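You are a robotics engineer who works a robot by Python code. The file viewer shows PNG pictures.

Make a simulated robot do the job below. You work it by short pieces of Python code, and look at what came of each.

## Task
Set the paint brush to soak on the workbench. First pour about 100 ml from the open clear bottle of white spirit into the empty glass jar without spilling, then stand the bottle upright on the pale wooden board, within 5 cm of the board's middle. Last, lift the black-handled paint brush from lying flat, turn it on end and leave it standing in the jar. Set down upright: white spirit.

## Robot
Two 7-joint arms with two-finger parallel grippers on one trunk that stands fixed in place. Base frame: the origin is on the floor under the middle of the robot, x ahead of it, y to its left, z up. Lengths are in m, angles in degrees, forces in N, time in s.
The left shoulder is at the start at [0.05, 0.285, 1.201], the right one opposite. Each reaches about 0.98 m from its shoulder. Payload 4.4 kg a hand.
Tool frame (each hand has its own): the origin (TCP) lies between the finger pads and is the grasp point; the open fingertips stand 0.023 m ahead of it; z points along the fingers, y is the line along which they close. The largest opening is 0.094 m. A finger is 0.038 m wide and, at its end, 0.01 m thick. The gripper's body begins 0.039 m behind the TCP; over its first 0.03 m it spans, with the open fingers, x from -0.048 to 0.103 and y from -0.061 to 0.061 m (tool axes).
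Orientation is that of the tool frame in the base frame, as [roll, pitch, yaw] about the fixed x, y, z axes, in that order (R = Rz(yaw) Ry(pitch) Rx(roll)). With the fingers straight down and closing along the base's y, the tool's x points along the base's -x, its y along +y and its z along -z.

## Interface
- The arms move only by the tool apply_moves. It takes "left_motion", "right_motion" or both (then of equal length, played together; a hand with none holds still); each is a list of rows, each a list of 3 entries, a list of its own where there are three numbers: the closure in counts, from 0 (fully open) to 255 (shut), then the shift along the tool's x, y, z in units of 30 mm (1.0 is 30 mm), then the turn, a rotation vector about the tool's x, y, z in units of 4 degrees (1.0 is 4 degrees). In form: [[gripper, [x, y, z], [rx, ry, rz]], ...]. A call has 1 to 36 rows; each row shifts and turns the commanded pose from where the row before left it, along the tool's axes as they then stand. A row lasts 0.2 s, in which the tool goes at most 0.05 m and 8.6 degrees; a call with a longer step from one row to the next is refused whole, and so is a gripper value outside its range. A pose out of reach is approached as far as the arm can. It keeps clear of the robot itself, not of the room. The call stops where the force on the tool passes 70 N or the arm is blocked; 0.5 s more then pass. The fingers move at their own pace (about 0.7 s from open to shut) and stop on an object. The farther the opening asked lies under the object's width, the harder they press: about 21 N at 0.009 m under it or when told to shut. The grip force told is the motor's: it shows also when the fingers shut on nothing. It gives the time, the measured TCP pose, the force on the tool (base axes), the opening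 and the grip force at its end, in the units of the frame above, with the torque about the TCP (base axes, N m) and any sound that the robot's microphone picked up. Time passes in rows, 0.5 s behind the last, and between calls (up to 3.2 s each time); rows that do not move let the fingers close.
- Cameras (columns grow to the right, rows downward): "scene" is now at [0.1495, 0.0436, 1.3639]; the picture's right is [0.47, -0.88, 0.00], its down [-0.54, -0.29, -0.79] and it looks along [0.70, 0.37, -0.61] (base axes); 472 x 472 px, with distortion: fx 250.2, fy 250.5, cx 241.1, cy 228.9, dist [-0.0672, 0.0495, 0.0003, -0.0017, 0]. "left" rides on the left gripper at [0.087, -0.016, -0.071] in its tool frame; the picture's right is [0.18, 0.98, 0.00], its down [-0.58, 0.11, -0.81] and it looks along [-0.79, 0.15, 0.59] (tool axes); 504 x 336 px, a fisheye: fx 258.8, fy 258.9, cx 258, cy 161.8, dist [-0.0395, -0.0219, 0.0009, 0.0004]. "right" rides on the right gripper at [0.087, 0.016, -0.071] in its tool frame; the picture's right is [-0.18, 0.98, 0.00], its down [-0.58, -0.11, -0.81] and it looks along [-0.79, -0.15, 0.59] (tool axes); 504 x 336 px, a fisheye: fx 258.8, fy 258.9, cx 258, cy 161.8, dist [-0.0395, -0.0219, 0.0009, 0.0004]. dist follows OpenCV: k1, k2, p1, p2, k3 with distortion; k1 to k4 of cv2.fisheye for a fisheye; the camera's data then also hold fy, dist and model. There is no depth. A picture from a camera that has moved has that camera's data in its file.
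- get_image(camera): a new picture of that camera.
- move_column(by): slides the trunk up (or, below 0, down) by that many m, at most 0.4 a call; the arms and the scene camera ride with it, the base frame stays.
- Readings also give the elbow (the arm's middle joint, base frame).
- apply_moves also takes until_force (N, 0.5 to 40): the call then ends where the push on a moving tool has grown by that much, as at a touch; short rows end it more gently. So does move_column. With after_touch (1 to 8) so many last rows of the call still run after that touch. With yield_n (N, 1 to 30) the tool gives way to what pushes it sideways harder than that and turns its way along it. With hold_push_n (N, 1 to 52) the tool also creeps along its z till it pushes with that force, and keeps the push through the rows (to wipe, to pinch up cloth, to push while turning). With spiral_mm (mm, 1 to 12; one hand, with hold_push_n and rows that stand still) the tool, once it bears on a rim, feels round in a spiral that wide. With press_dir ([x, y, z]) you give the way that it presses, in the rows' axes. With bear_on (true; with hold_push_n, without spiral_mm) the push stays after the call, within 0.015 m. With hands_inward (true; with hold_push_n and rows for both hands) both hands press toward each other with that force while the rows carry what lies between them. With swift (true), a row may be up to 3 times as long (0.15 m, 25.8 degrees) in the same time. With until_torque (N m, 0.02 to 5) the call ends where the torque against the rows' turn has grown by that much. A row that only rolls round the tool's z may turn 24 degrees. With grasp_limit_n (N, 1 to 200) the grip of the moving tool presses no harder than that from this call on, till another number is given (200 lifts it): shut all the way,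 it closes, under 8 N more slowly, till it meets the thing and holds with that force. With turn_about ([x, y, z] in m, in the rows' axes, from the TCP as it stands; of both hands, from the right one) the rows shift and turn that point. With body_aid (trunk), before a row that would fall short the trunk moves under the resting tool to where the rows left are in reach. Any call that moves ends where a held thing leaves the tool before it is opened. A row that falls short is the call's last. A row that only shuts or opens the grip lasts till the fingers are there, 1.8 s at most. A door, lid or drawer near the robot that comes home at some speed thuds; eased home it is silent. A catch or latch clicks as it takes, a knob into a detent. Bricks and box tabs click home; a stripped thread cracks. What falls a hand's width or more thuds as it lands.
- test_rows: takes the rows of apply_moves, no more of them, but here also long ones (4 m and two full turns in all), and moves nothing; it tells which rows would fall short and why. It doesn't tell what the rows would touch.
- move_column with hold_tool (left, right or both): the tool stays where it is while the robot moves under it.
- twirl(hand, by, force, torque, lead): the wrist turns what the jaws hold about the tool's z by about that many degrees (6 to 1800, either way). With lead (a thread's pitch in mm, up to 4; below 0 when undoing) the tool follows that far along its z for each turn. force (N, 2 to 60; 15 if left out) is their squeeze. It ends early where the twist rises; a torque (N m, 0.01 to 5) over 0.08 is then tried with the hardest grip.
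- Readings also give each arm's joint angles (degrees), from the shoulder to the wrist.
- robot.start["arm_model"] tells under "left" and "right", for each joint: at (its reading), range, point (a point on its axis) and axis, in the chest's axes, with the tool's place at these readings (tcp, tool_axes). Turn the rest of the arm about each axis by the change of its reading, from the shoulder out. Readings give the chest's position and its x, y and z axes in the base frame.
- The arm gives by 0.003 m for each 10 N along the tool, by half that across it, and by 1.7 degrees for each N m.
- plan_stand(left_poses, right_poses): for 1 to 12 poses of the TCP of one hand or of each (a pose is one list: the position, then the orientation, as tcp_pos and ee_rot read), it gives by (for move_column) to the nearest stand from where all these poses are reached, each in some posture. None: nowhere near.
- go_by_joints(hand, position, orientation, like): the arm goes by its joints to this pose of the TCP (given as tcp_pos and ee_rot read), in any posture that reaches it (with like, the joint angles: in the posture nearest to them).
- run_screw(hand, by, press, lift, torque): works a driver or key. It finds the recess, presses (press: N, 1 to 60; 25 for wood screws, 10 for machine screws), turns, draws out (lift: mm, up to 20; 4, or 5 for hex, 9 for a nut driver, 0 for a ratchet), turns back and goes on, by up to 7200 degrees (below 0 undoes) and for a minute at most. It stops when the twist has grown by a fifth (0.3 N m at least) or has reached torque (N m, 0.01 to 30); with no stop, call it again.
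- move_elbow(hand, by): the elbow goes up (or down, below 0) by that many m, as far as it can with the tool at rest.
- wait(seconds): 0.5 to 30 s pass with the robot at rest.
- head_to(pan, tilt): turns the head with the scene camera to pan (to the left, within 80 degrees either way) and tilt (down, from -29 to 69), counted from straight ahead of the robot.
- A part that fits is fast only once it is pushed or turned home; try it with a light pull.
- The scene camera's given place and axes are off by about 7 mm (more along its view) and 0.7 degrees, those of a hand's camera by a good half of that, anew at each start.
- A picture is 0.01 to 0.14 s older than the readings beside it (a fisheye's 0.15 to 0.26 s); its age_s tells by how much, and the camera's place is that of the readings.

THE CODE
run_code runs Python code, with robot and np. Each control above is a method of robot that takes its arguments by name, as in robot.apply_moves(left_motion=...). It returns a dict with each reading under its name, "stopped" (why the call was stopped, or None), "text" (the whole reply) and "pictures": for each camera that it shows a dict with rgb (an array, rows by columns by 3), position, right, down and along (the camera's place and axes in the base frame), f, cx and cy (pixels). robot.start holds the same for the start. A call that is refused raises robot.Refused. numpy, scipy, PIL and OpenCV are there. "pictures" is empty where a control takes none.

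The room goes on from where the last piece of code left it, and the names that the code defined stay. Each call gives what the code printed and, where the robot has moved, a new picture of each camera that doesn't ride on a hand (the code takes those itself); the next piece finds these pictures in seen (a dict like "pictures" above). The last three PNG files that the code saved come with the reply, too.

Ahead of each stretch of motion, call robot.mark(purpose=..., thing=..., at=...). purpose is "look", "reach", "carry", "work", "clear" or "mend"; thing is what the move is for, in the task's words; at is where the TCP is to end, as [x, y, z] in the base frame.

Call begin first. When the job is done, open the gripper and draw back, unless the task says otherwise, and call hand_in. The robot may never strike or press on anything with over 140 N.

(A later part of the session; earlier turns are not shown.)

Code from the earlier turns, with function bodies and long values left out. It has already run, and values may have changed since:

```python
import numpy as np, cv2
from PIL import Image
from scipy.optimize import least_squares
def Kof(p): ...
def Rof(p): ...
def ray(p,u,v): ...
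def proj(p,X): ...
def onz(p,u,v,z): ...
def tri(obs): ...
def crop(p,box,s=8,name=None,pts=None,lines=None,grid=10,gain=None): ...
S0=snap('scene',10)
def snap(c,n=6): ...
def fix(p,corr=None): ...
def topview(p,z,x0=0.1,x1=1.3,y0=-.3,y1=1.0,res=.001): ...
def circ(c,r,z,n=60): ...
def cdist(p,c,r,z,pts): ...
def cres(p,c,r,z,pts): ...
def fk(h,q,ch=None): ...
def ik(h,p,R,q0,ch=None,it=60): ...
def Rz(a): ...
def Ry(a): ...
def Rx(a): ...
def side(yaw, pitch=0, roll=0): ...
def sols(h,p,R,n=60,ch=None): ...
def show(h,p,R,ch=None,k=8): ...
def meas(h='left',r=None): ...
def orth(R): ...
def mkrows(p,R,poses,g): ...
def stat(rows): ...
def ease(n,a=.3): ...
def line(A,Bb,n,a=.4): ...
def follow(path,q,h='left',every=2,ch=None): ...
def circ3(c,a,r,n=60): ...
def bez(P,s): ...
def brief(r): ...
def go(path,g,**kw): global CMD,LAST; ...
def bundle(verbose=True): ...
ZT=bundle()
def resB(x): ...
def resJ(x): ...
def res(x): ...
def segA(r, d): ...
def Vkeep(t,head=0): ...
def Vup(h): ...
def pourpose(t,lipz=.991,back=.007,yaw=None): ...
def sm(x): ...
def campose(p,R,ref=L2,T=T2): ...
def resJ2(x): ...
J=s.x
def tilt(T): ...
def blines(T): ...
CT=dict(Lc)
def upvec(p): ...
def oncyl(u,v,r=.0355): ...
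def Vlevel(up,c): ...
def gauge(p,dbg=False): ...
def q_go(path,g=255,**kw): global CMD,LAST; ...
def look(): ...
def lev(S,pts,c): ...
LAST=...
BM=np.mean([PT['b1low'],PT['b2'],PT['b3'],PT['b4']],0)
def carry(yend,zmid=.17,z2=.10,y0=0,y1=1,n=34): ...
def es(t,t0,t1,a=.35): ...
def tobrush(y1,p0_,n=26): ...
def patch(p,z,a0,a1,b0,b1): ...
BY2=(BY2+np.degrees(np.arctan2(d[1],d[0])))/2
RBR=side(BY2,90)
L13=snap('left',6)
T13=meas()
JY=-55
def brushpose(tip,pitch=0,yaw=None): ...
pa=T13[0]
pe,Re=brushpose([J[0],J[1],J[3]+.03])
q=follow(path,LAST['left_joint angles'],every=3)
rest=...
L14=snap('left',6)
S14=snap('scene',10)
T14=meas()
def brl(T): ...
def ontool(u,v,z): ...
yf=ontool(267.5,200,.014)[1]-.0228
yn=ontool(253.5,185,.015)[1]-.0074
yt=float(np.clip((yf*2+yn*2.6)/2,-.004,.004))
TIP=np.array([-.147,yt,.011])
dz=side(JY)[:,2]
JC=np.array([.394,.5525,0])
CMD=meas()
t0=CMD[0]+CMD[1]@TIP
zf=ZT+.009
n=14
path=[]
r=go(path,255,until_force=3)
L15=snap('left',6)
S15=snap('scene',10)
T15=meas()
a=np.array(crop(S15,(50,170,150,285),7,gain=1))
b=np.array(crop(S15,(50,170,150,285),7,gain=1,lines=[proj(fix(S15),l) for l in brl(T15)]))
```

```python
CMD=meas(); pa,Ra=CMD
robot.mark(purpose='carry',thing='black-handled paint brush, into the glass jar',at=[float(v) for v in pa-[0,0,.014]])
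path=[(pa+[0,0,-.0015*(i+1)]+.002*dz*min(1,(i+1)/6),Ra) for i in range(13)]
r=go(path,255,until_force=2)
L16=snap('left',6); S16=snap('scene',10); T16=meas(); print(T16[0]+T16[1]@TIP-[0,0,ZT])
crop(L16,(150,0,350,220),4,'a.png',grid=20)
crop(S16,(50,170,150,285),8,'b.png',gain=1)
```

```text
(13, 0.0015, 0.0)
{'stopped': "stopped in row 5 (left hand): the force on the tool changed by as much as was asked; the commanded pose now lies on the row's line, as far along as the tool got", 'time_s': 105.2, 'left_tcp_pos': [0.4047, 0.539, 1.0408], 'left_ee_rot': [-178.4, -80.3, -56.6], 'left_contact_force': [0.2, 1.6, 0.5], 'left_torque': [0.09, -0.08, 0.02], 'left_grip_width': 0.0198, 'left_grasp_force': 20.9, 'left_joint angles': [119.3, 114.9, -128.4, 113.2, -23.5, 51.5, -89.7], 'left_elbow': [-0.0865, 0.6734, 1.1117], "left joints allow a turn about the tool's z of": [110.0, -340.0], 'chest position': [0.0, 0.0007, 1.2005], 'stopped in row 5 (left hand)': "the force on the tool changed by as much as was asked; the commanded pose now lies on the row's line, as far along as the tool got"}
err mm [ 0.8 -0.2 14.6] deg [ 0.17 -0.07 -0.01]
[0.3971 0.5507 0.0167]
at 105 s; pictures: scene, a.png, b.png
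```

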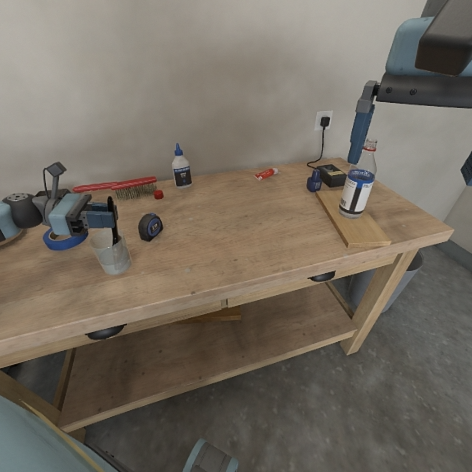

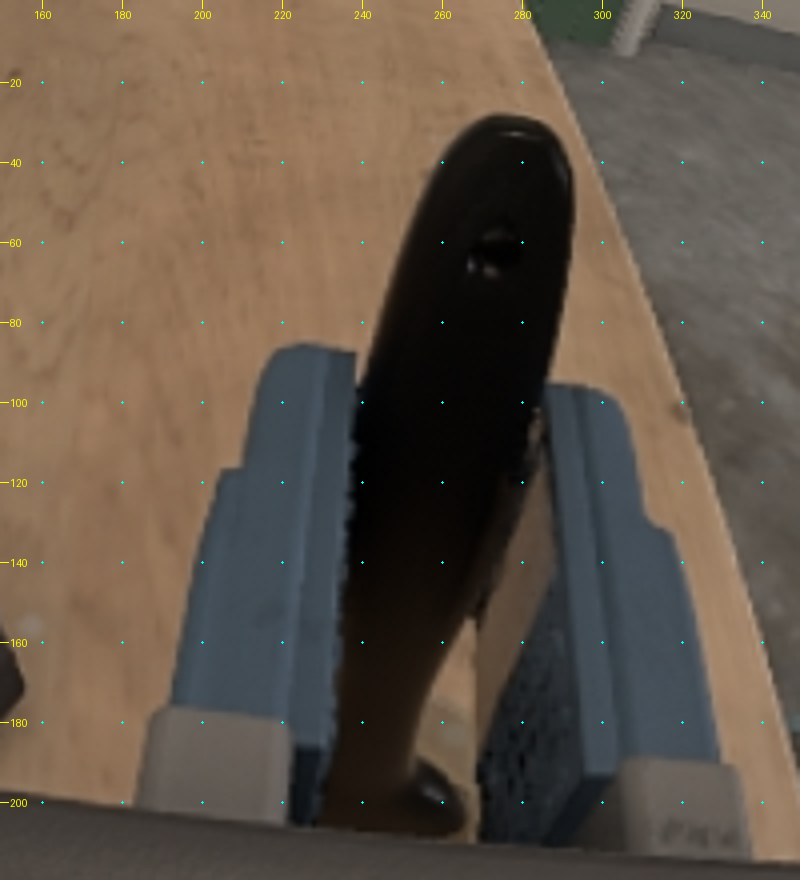

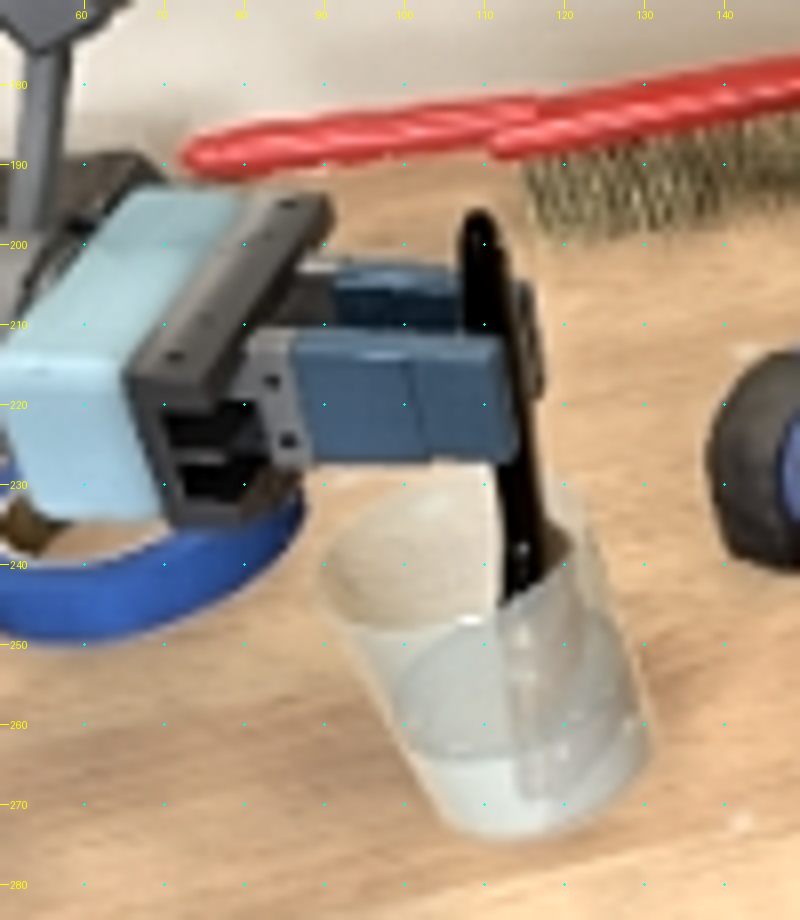

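```python
CMD=meas(); pa,Ra=CMD
robot.mark(purpose='carry',thing='black-handled paint brush, into the glass jar',at=[float(v) for v in pa-[0,0,.008]])
sh=.0025*np.array([np.cos(np.radians(60)),np.sin(np.radians(60)),0])
path=[(pa+[0,0,-.0013*max(0,i)]+sh*min(1,(i+1)/2),Ra) for i in range(11)]
r=go(path,255,until_force=2.5)
r=robot.wait(seconds=1); LAST=r; print(r['left_mean force'],r['left_torque'])
L17=snap('left',6); S17=snap('scene',10); T17=meas(); print(T17[0]+T17[1]@TIP-[0,0,ZT])
Image.fromarray(np.hstack([np.array(crop(S,(70,180,145,285),8,gain=1)) for S in (S16,S17)])).save('b.png')
```

```text
(11, 0.0018, 0.0)
{'stopped': "stopped in row 3 (left hand): the force on the tool changed by as much as was asked; the commanded pose now lies on the row's line, as far along as the tool got", 'time_s': 106.4, 'left_tcp_pos': [0.4049, 0.5407, 1.0395], 'left_ee_rot': [-179.3, -80.4, -55.7], 'left_contact_force': [-0.6, -0.1, 0.6], 'left_torque': [-0.01, -0.04, -0.02], 'left_grip_width': 0.0198, 'left_grasp_force': 21.2, 'left_joint angles': [119.3, 114.8, -128.4, 113.0, -23.3, 51.7, -89.7], 'left_elbow': [-0.0857, 0.6737, 1.1115], "left joints allow a turn about the tool's z of": [110.0, -340.0], 'chest position': [0.0001, 0.0007, 1.2005], 'stopped in row 3 (left hand)': "the force on the tool changed by as much as was asked; the commanded pose now lies on the row's line, as far along as the tool got"}
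err mm [-1.  -0.5 11.7] deg [-0.17  0.07  0.01]
[-0.27, 0.12, 0.16] [0.02, 0.01, -0.01]
[0.3977 0.5529 0.0159]
at 107 s; pictures: scene, b.png
```

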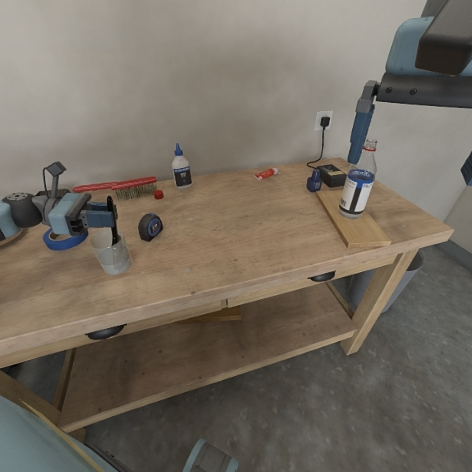

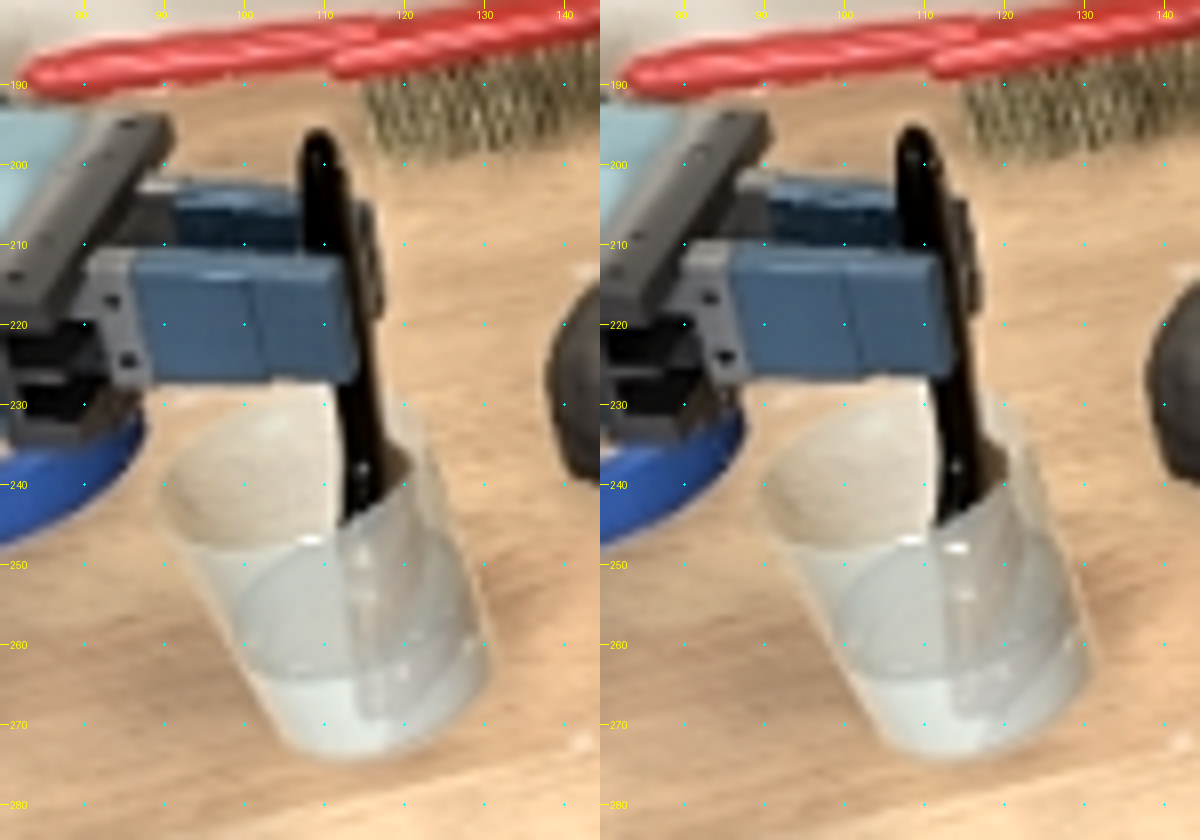

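```python
CMD=meas(); pa,Ra=CMD
pe=pa-.075*dz+[0,0,.08]
robot.mark(purpose='clear',thing='black-handled paint brush',at=[float(v) for v in pe])
r=go([CMD]*4,[205,180,145,110])
L18=snap('left',6); S18=snap('scene',10)
crop(L18,(0,0,504,336),3,'a.png',grid=20)
Image.fromarray(np.hstack([np.array(crop(S,(70,180,145,285),8,gain=1)) for S in (S17,S18)])).save('b.png')
path=[(bez([pa,pa-.055*Ra[:,2],pe],s),Ra) for s in ease(8,.45)]
follow(path,LAST['left_joint angles'],every=4); print(robot.test_rows(left_motion=mkrows(pa,Ra,path,110))['text'])
```

```text
(4, 0.0, 0.0)
{'stopped': None, 'time_s': 108.7, 'left_tcp_pos': [0.4058, 0.5414, 1.04], 'left_ee_rot': [-179.6, -80.3, -55.3], 'left_contact_force': [1.2, 0.1, 0.3], 'left_mean force': [-0.06, 0.17, -0.15], 'left_torque': [-0.01, -0.02, 0.0], 'left_grip_width': 0.0533, 'left_grasp_force': 0.1, 'left_joint angles': [119.3, 114.7, -128.3, 112.8, -23.3, 51.8, -89.6], 'left_elbow': [-0.086, 0.6742, 1.1113], "left joints allow a turn about the tool's z of": [110.0, -340.0], 'chest position': [0.0001, 0.0008, 1.2005]}
err mm [ 0.1 -0.1  0. ] deg [-0.01  0.01  0.  ]
3 [0.379 0.579 1.065] [ 117.  118. -121.  111.  -24.   59.  -86.] 0.0 el [-0.11  0.66  1.11] wr [0.29 0.71 1.09]
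7 [0.363 0.603 1.12 ] [ 116.  120. -111.  110.  -25.   64.  -79.] 0.0 el [-0.12  0.66  1.11] wr [0.27 0.73 1.15]
every row is in reach
at 109 s; pictures: scene, a.png, b.png
```

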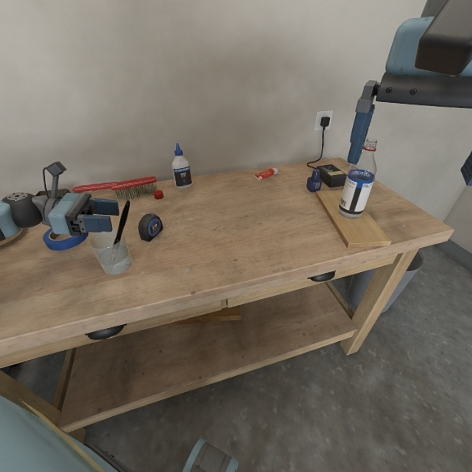

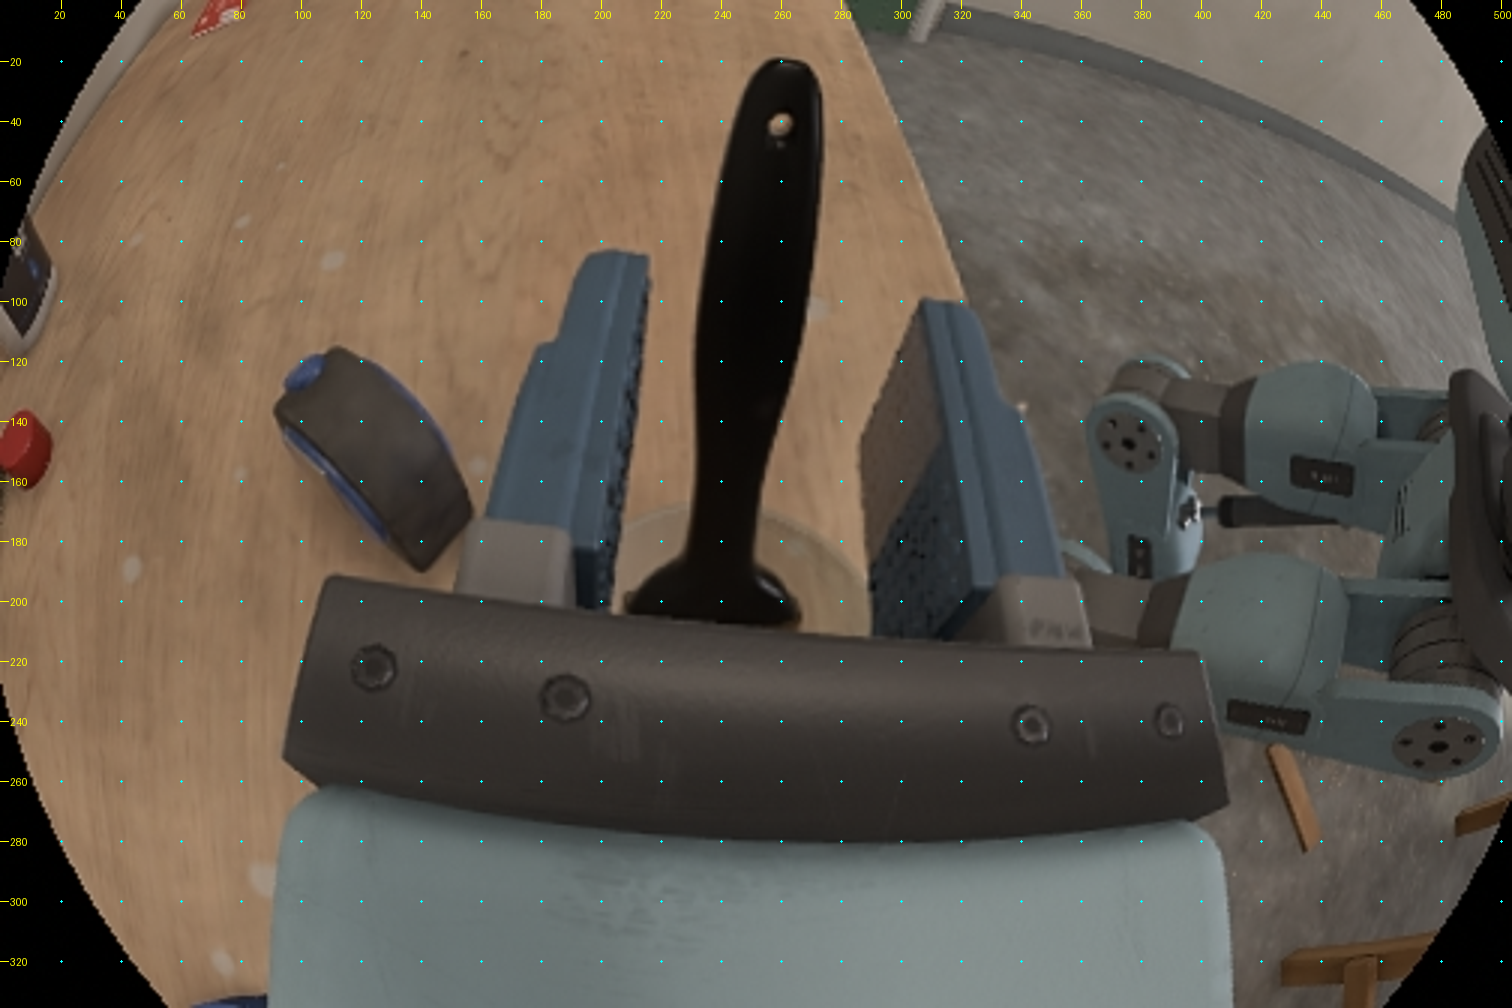

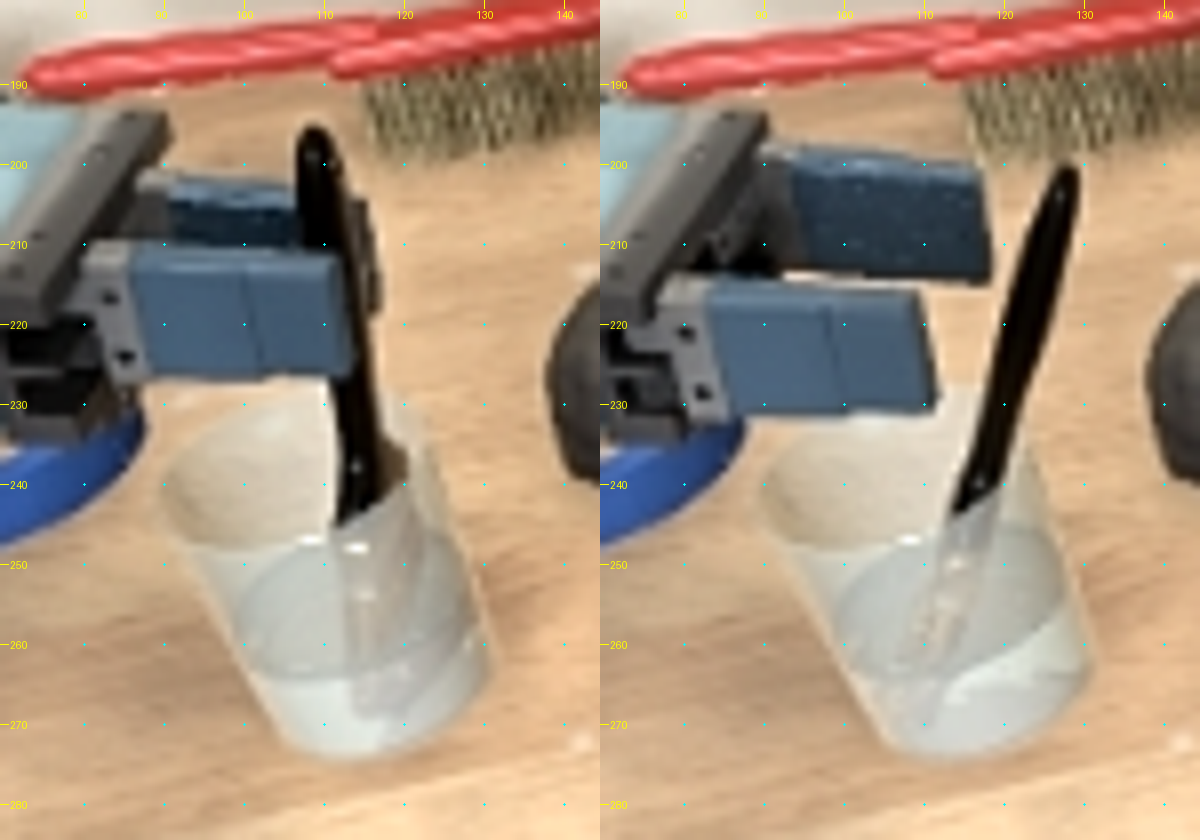

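```python
E_,e=tri([(fix(L18),261,20),(fix(S18),128,200.5)]); N_,e2=tri([(fix(L18),239,190),(fix(S18),117.2,240)])
print(E_,e,N_,e2); d=(E_-N_)/np.linalg.norm(E_-N_); print('lean',np.degrees(np.arccos(d[2])),'tip',E_-.2*d-[J[0],J[1],ZT])
```

```text
[0.4433 0.4934 1.069 ] [array([-0.3, -0.6]), array([-0.1,  0.2])] [0.4075 0.5325 0.9649] [array([1.1, 1.9]), array([ 0.5, -0.4])]
lean 26.973428213041934 tip [-0.0129  0.0075  0.0134]
at 109 s; pictures: none, as the robot has not moved
```

```python
robot.mark(purpose='clear',thing='black-handled paint brush',at=[float(v) for v in pe])
r=go(path,[110,90,60,30,0,0,0,0])
r=robot.wait(seconds=2)
L19=snap('left',6); S19=snap('scene',10); R19=snap('right',6)
crop(L19,(0,0,504,336),3,'a.png',grid=0)
Image.fromarray(np.vstack([np.array(crop(S,(0,125,410,300),4,grid=0)) for S in (S0,S19)])).save('b.png')
Image.fromarray(np.hstack([np.array(crop(S,(70,190,160,295),7,grid=0)) for S in (S0,S19)])).save('c.png')
s=least_squares(lambda x:cres(S19,x,.0372,BM[2]+.024,[(338.7,206.5),(343,210.7),(352,213.2),(360,212)])+cres(R19,x,.0372,BM[2]+.024,[(294,149),(299,145),(307,143),(315,144.5)]),BM[:2],x_scale=.01,diff_step=1e-4); print('bottle',s.x,'off middle',np.linalg.norm(s.x-BM[:2]))
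```

```text
(8, 0.0211, 0.0)
{'stopped': None, 'time_s': 110.8, 'left_tcp_pos': [0.3623, 0.604, 1.1201], 'left_ee_rot': [-179.5, -80.2, -55.3], 'left_contact_force': [0.0, -0.4, 0.2], 'left_torque': [-0.04, 0.01, 0.01], 'left_grip_width': 0.094, 'left_grasp_force': 0.1, 'left_joint angles': [114.8, 119.8, -110.5, 110.0, -24.4, 64.5, -79.3], 'left_elbow': [-0.1214, 0.6588, 1.1154], "left joints allow a turn about the tool's z of": [120.0, -330.0], 'chest position': [0.0009, 0.0003, 1.2004]}
err mm [-0.4  1.1  0.1] deg [0.08 0.06 0.1 ]
bottle [0.8974 0.0452] off middle 0.0063350843349101295
at 113 s; pictures: scene, a.png, b.png, c.png
```

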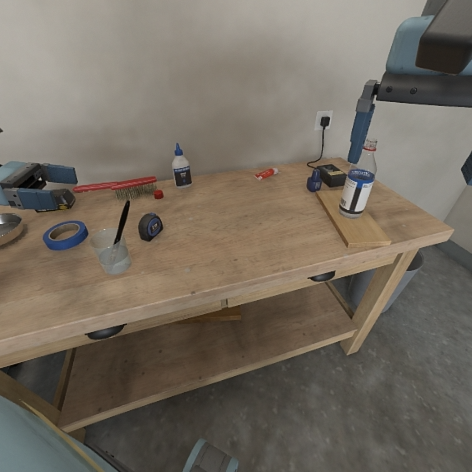

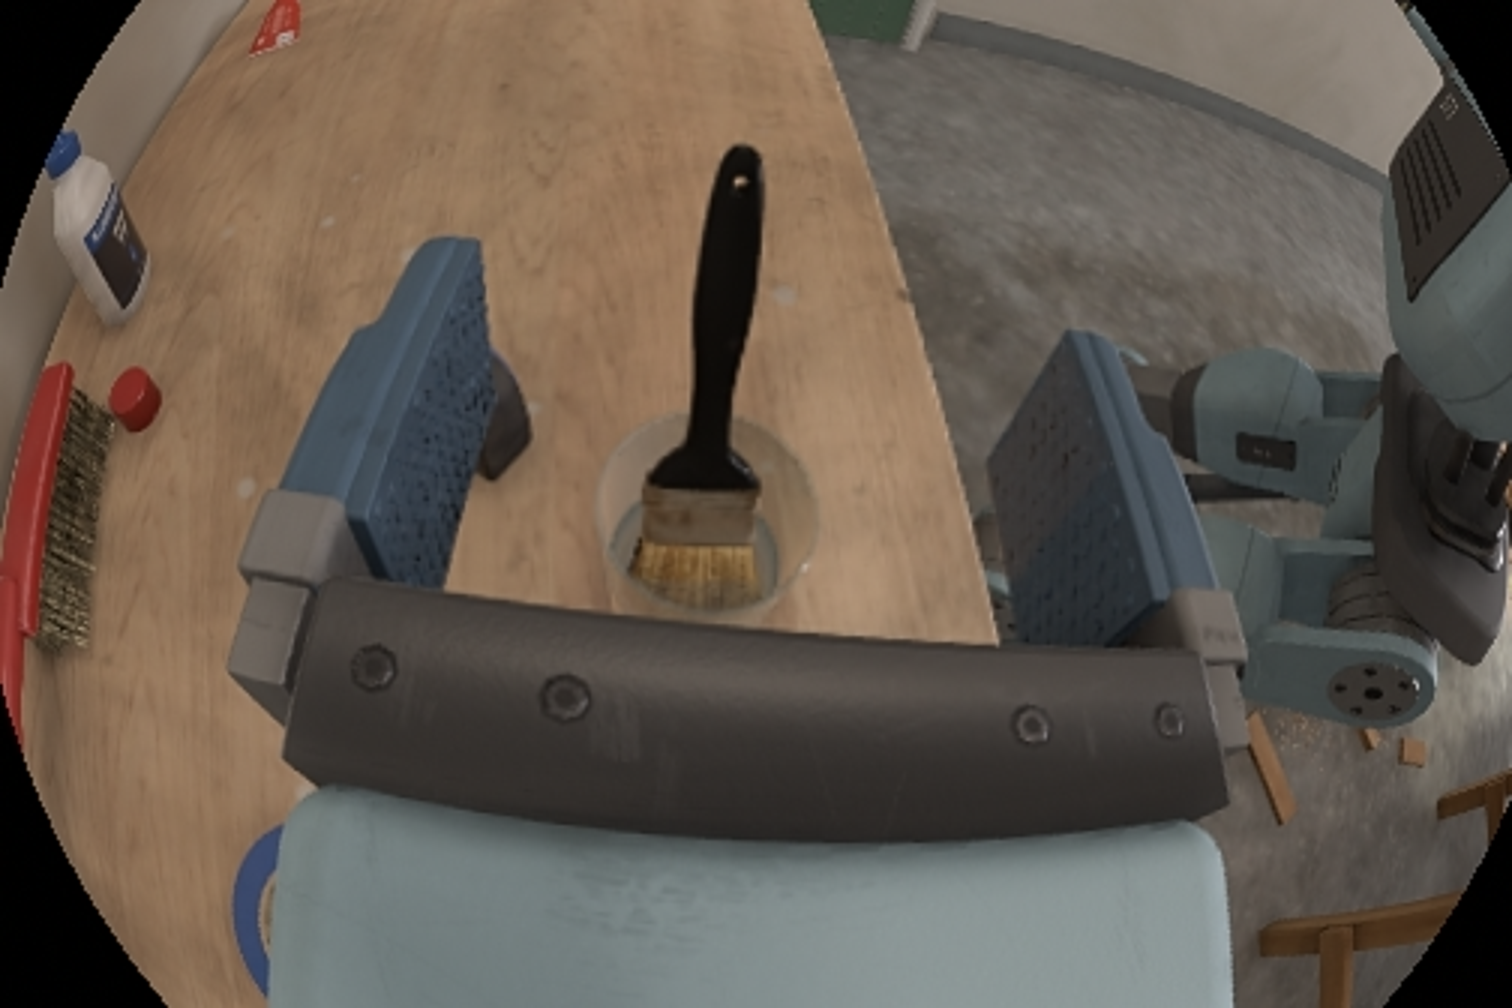

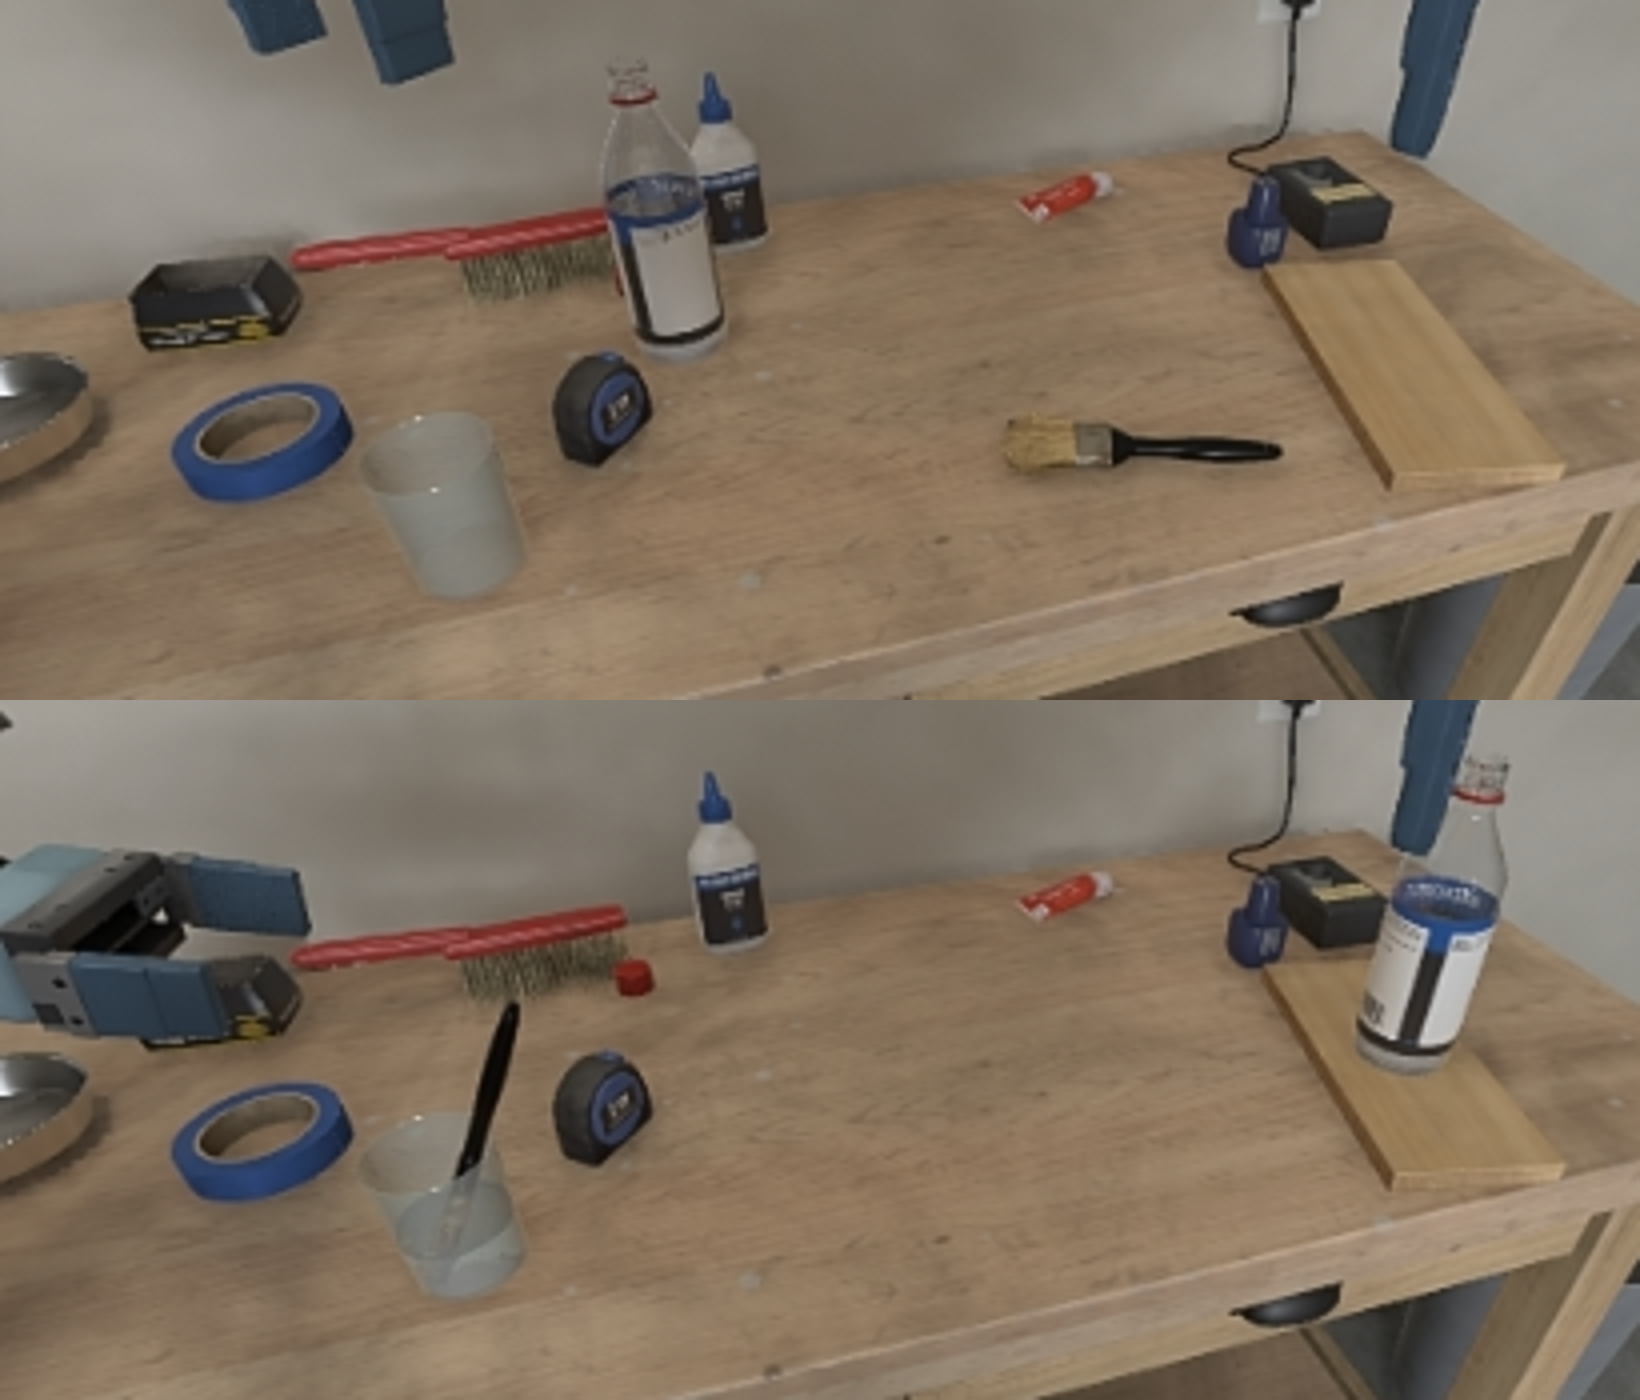

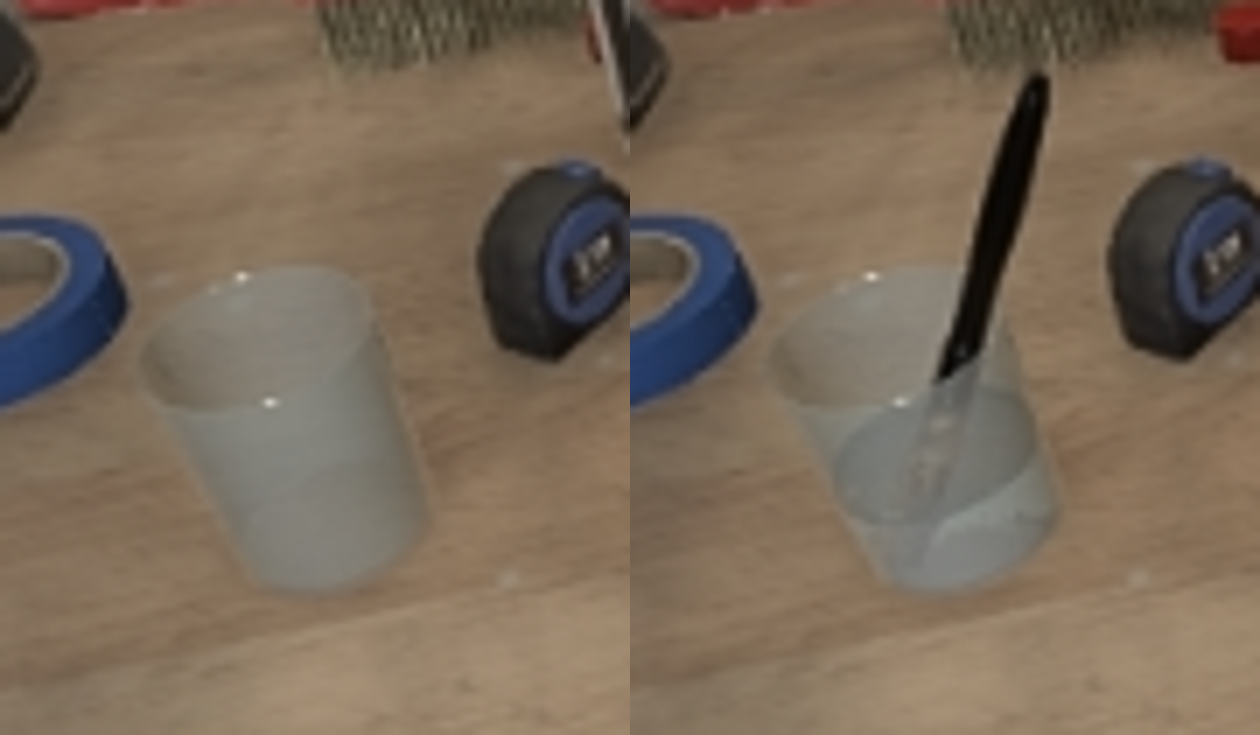

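Request:
hand_in()

```text
Handed in.
```

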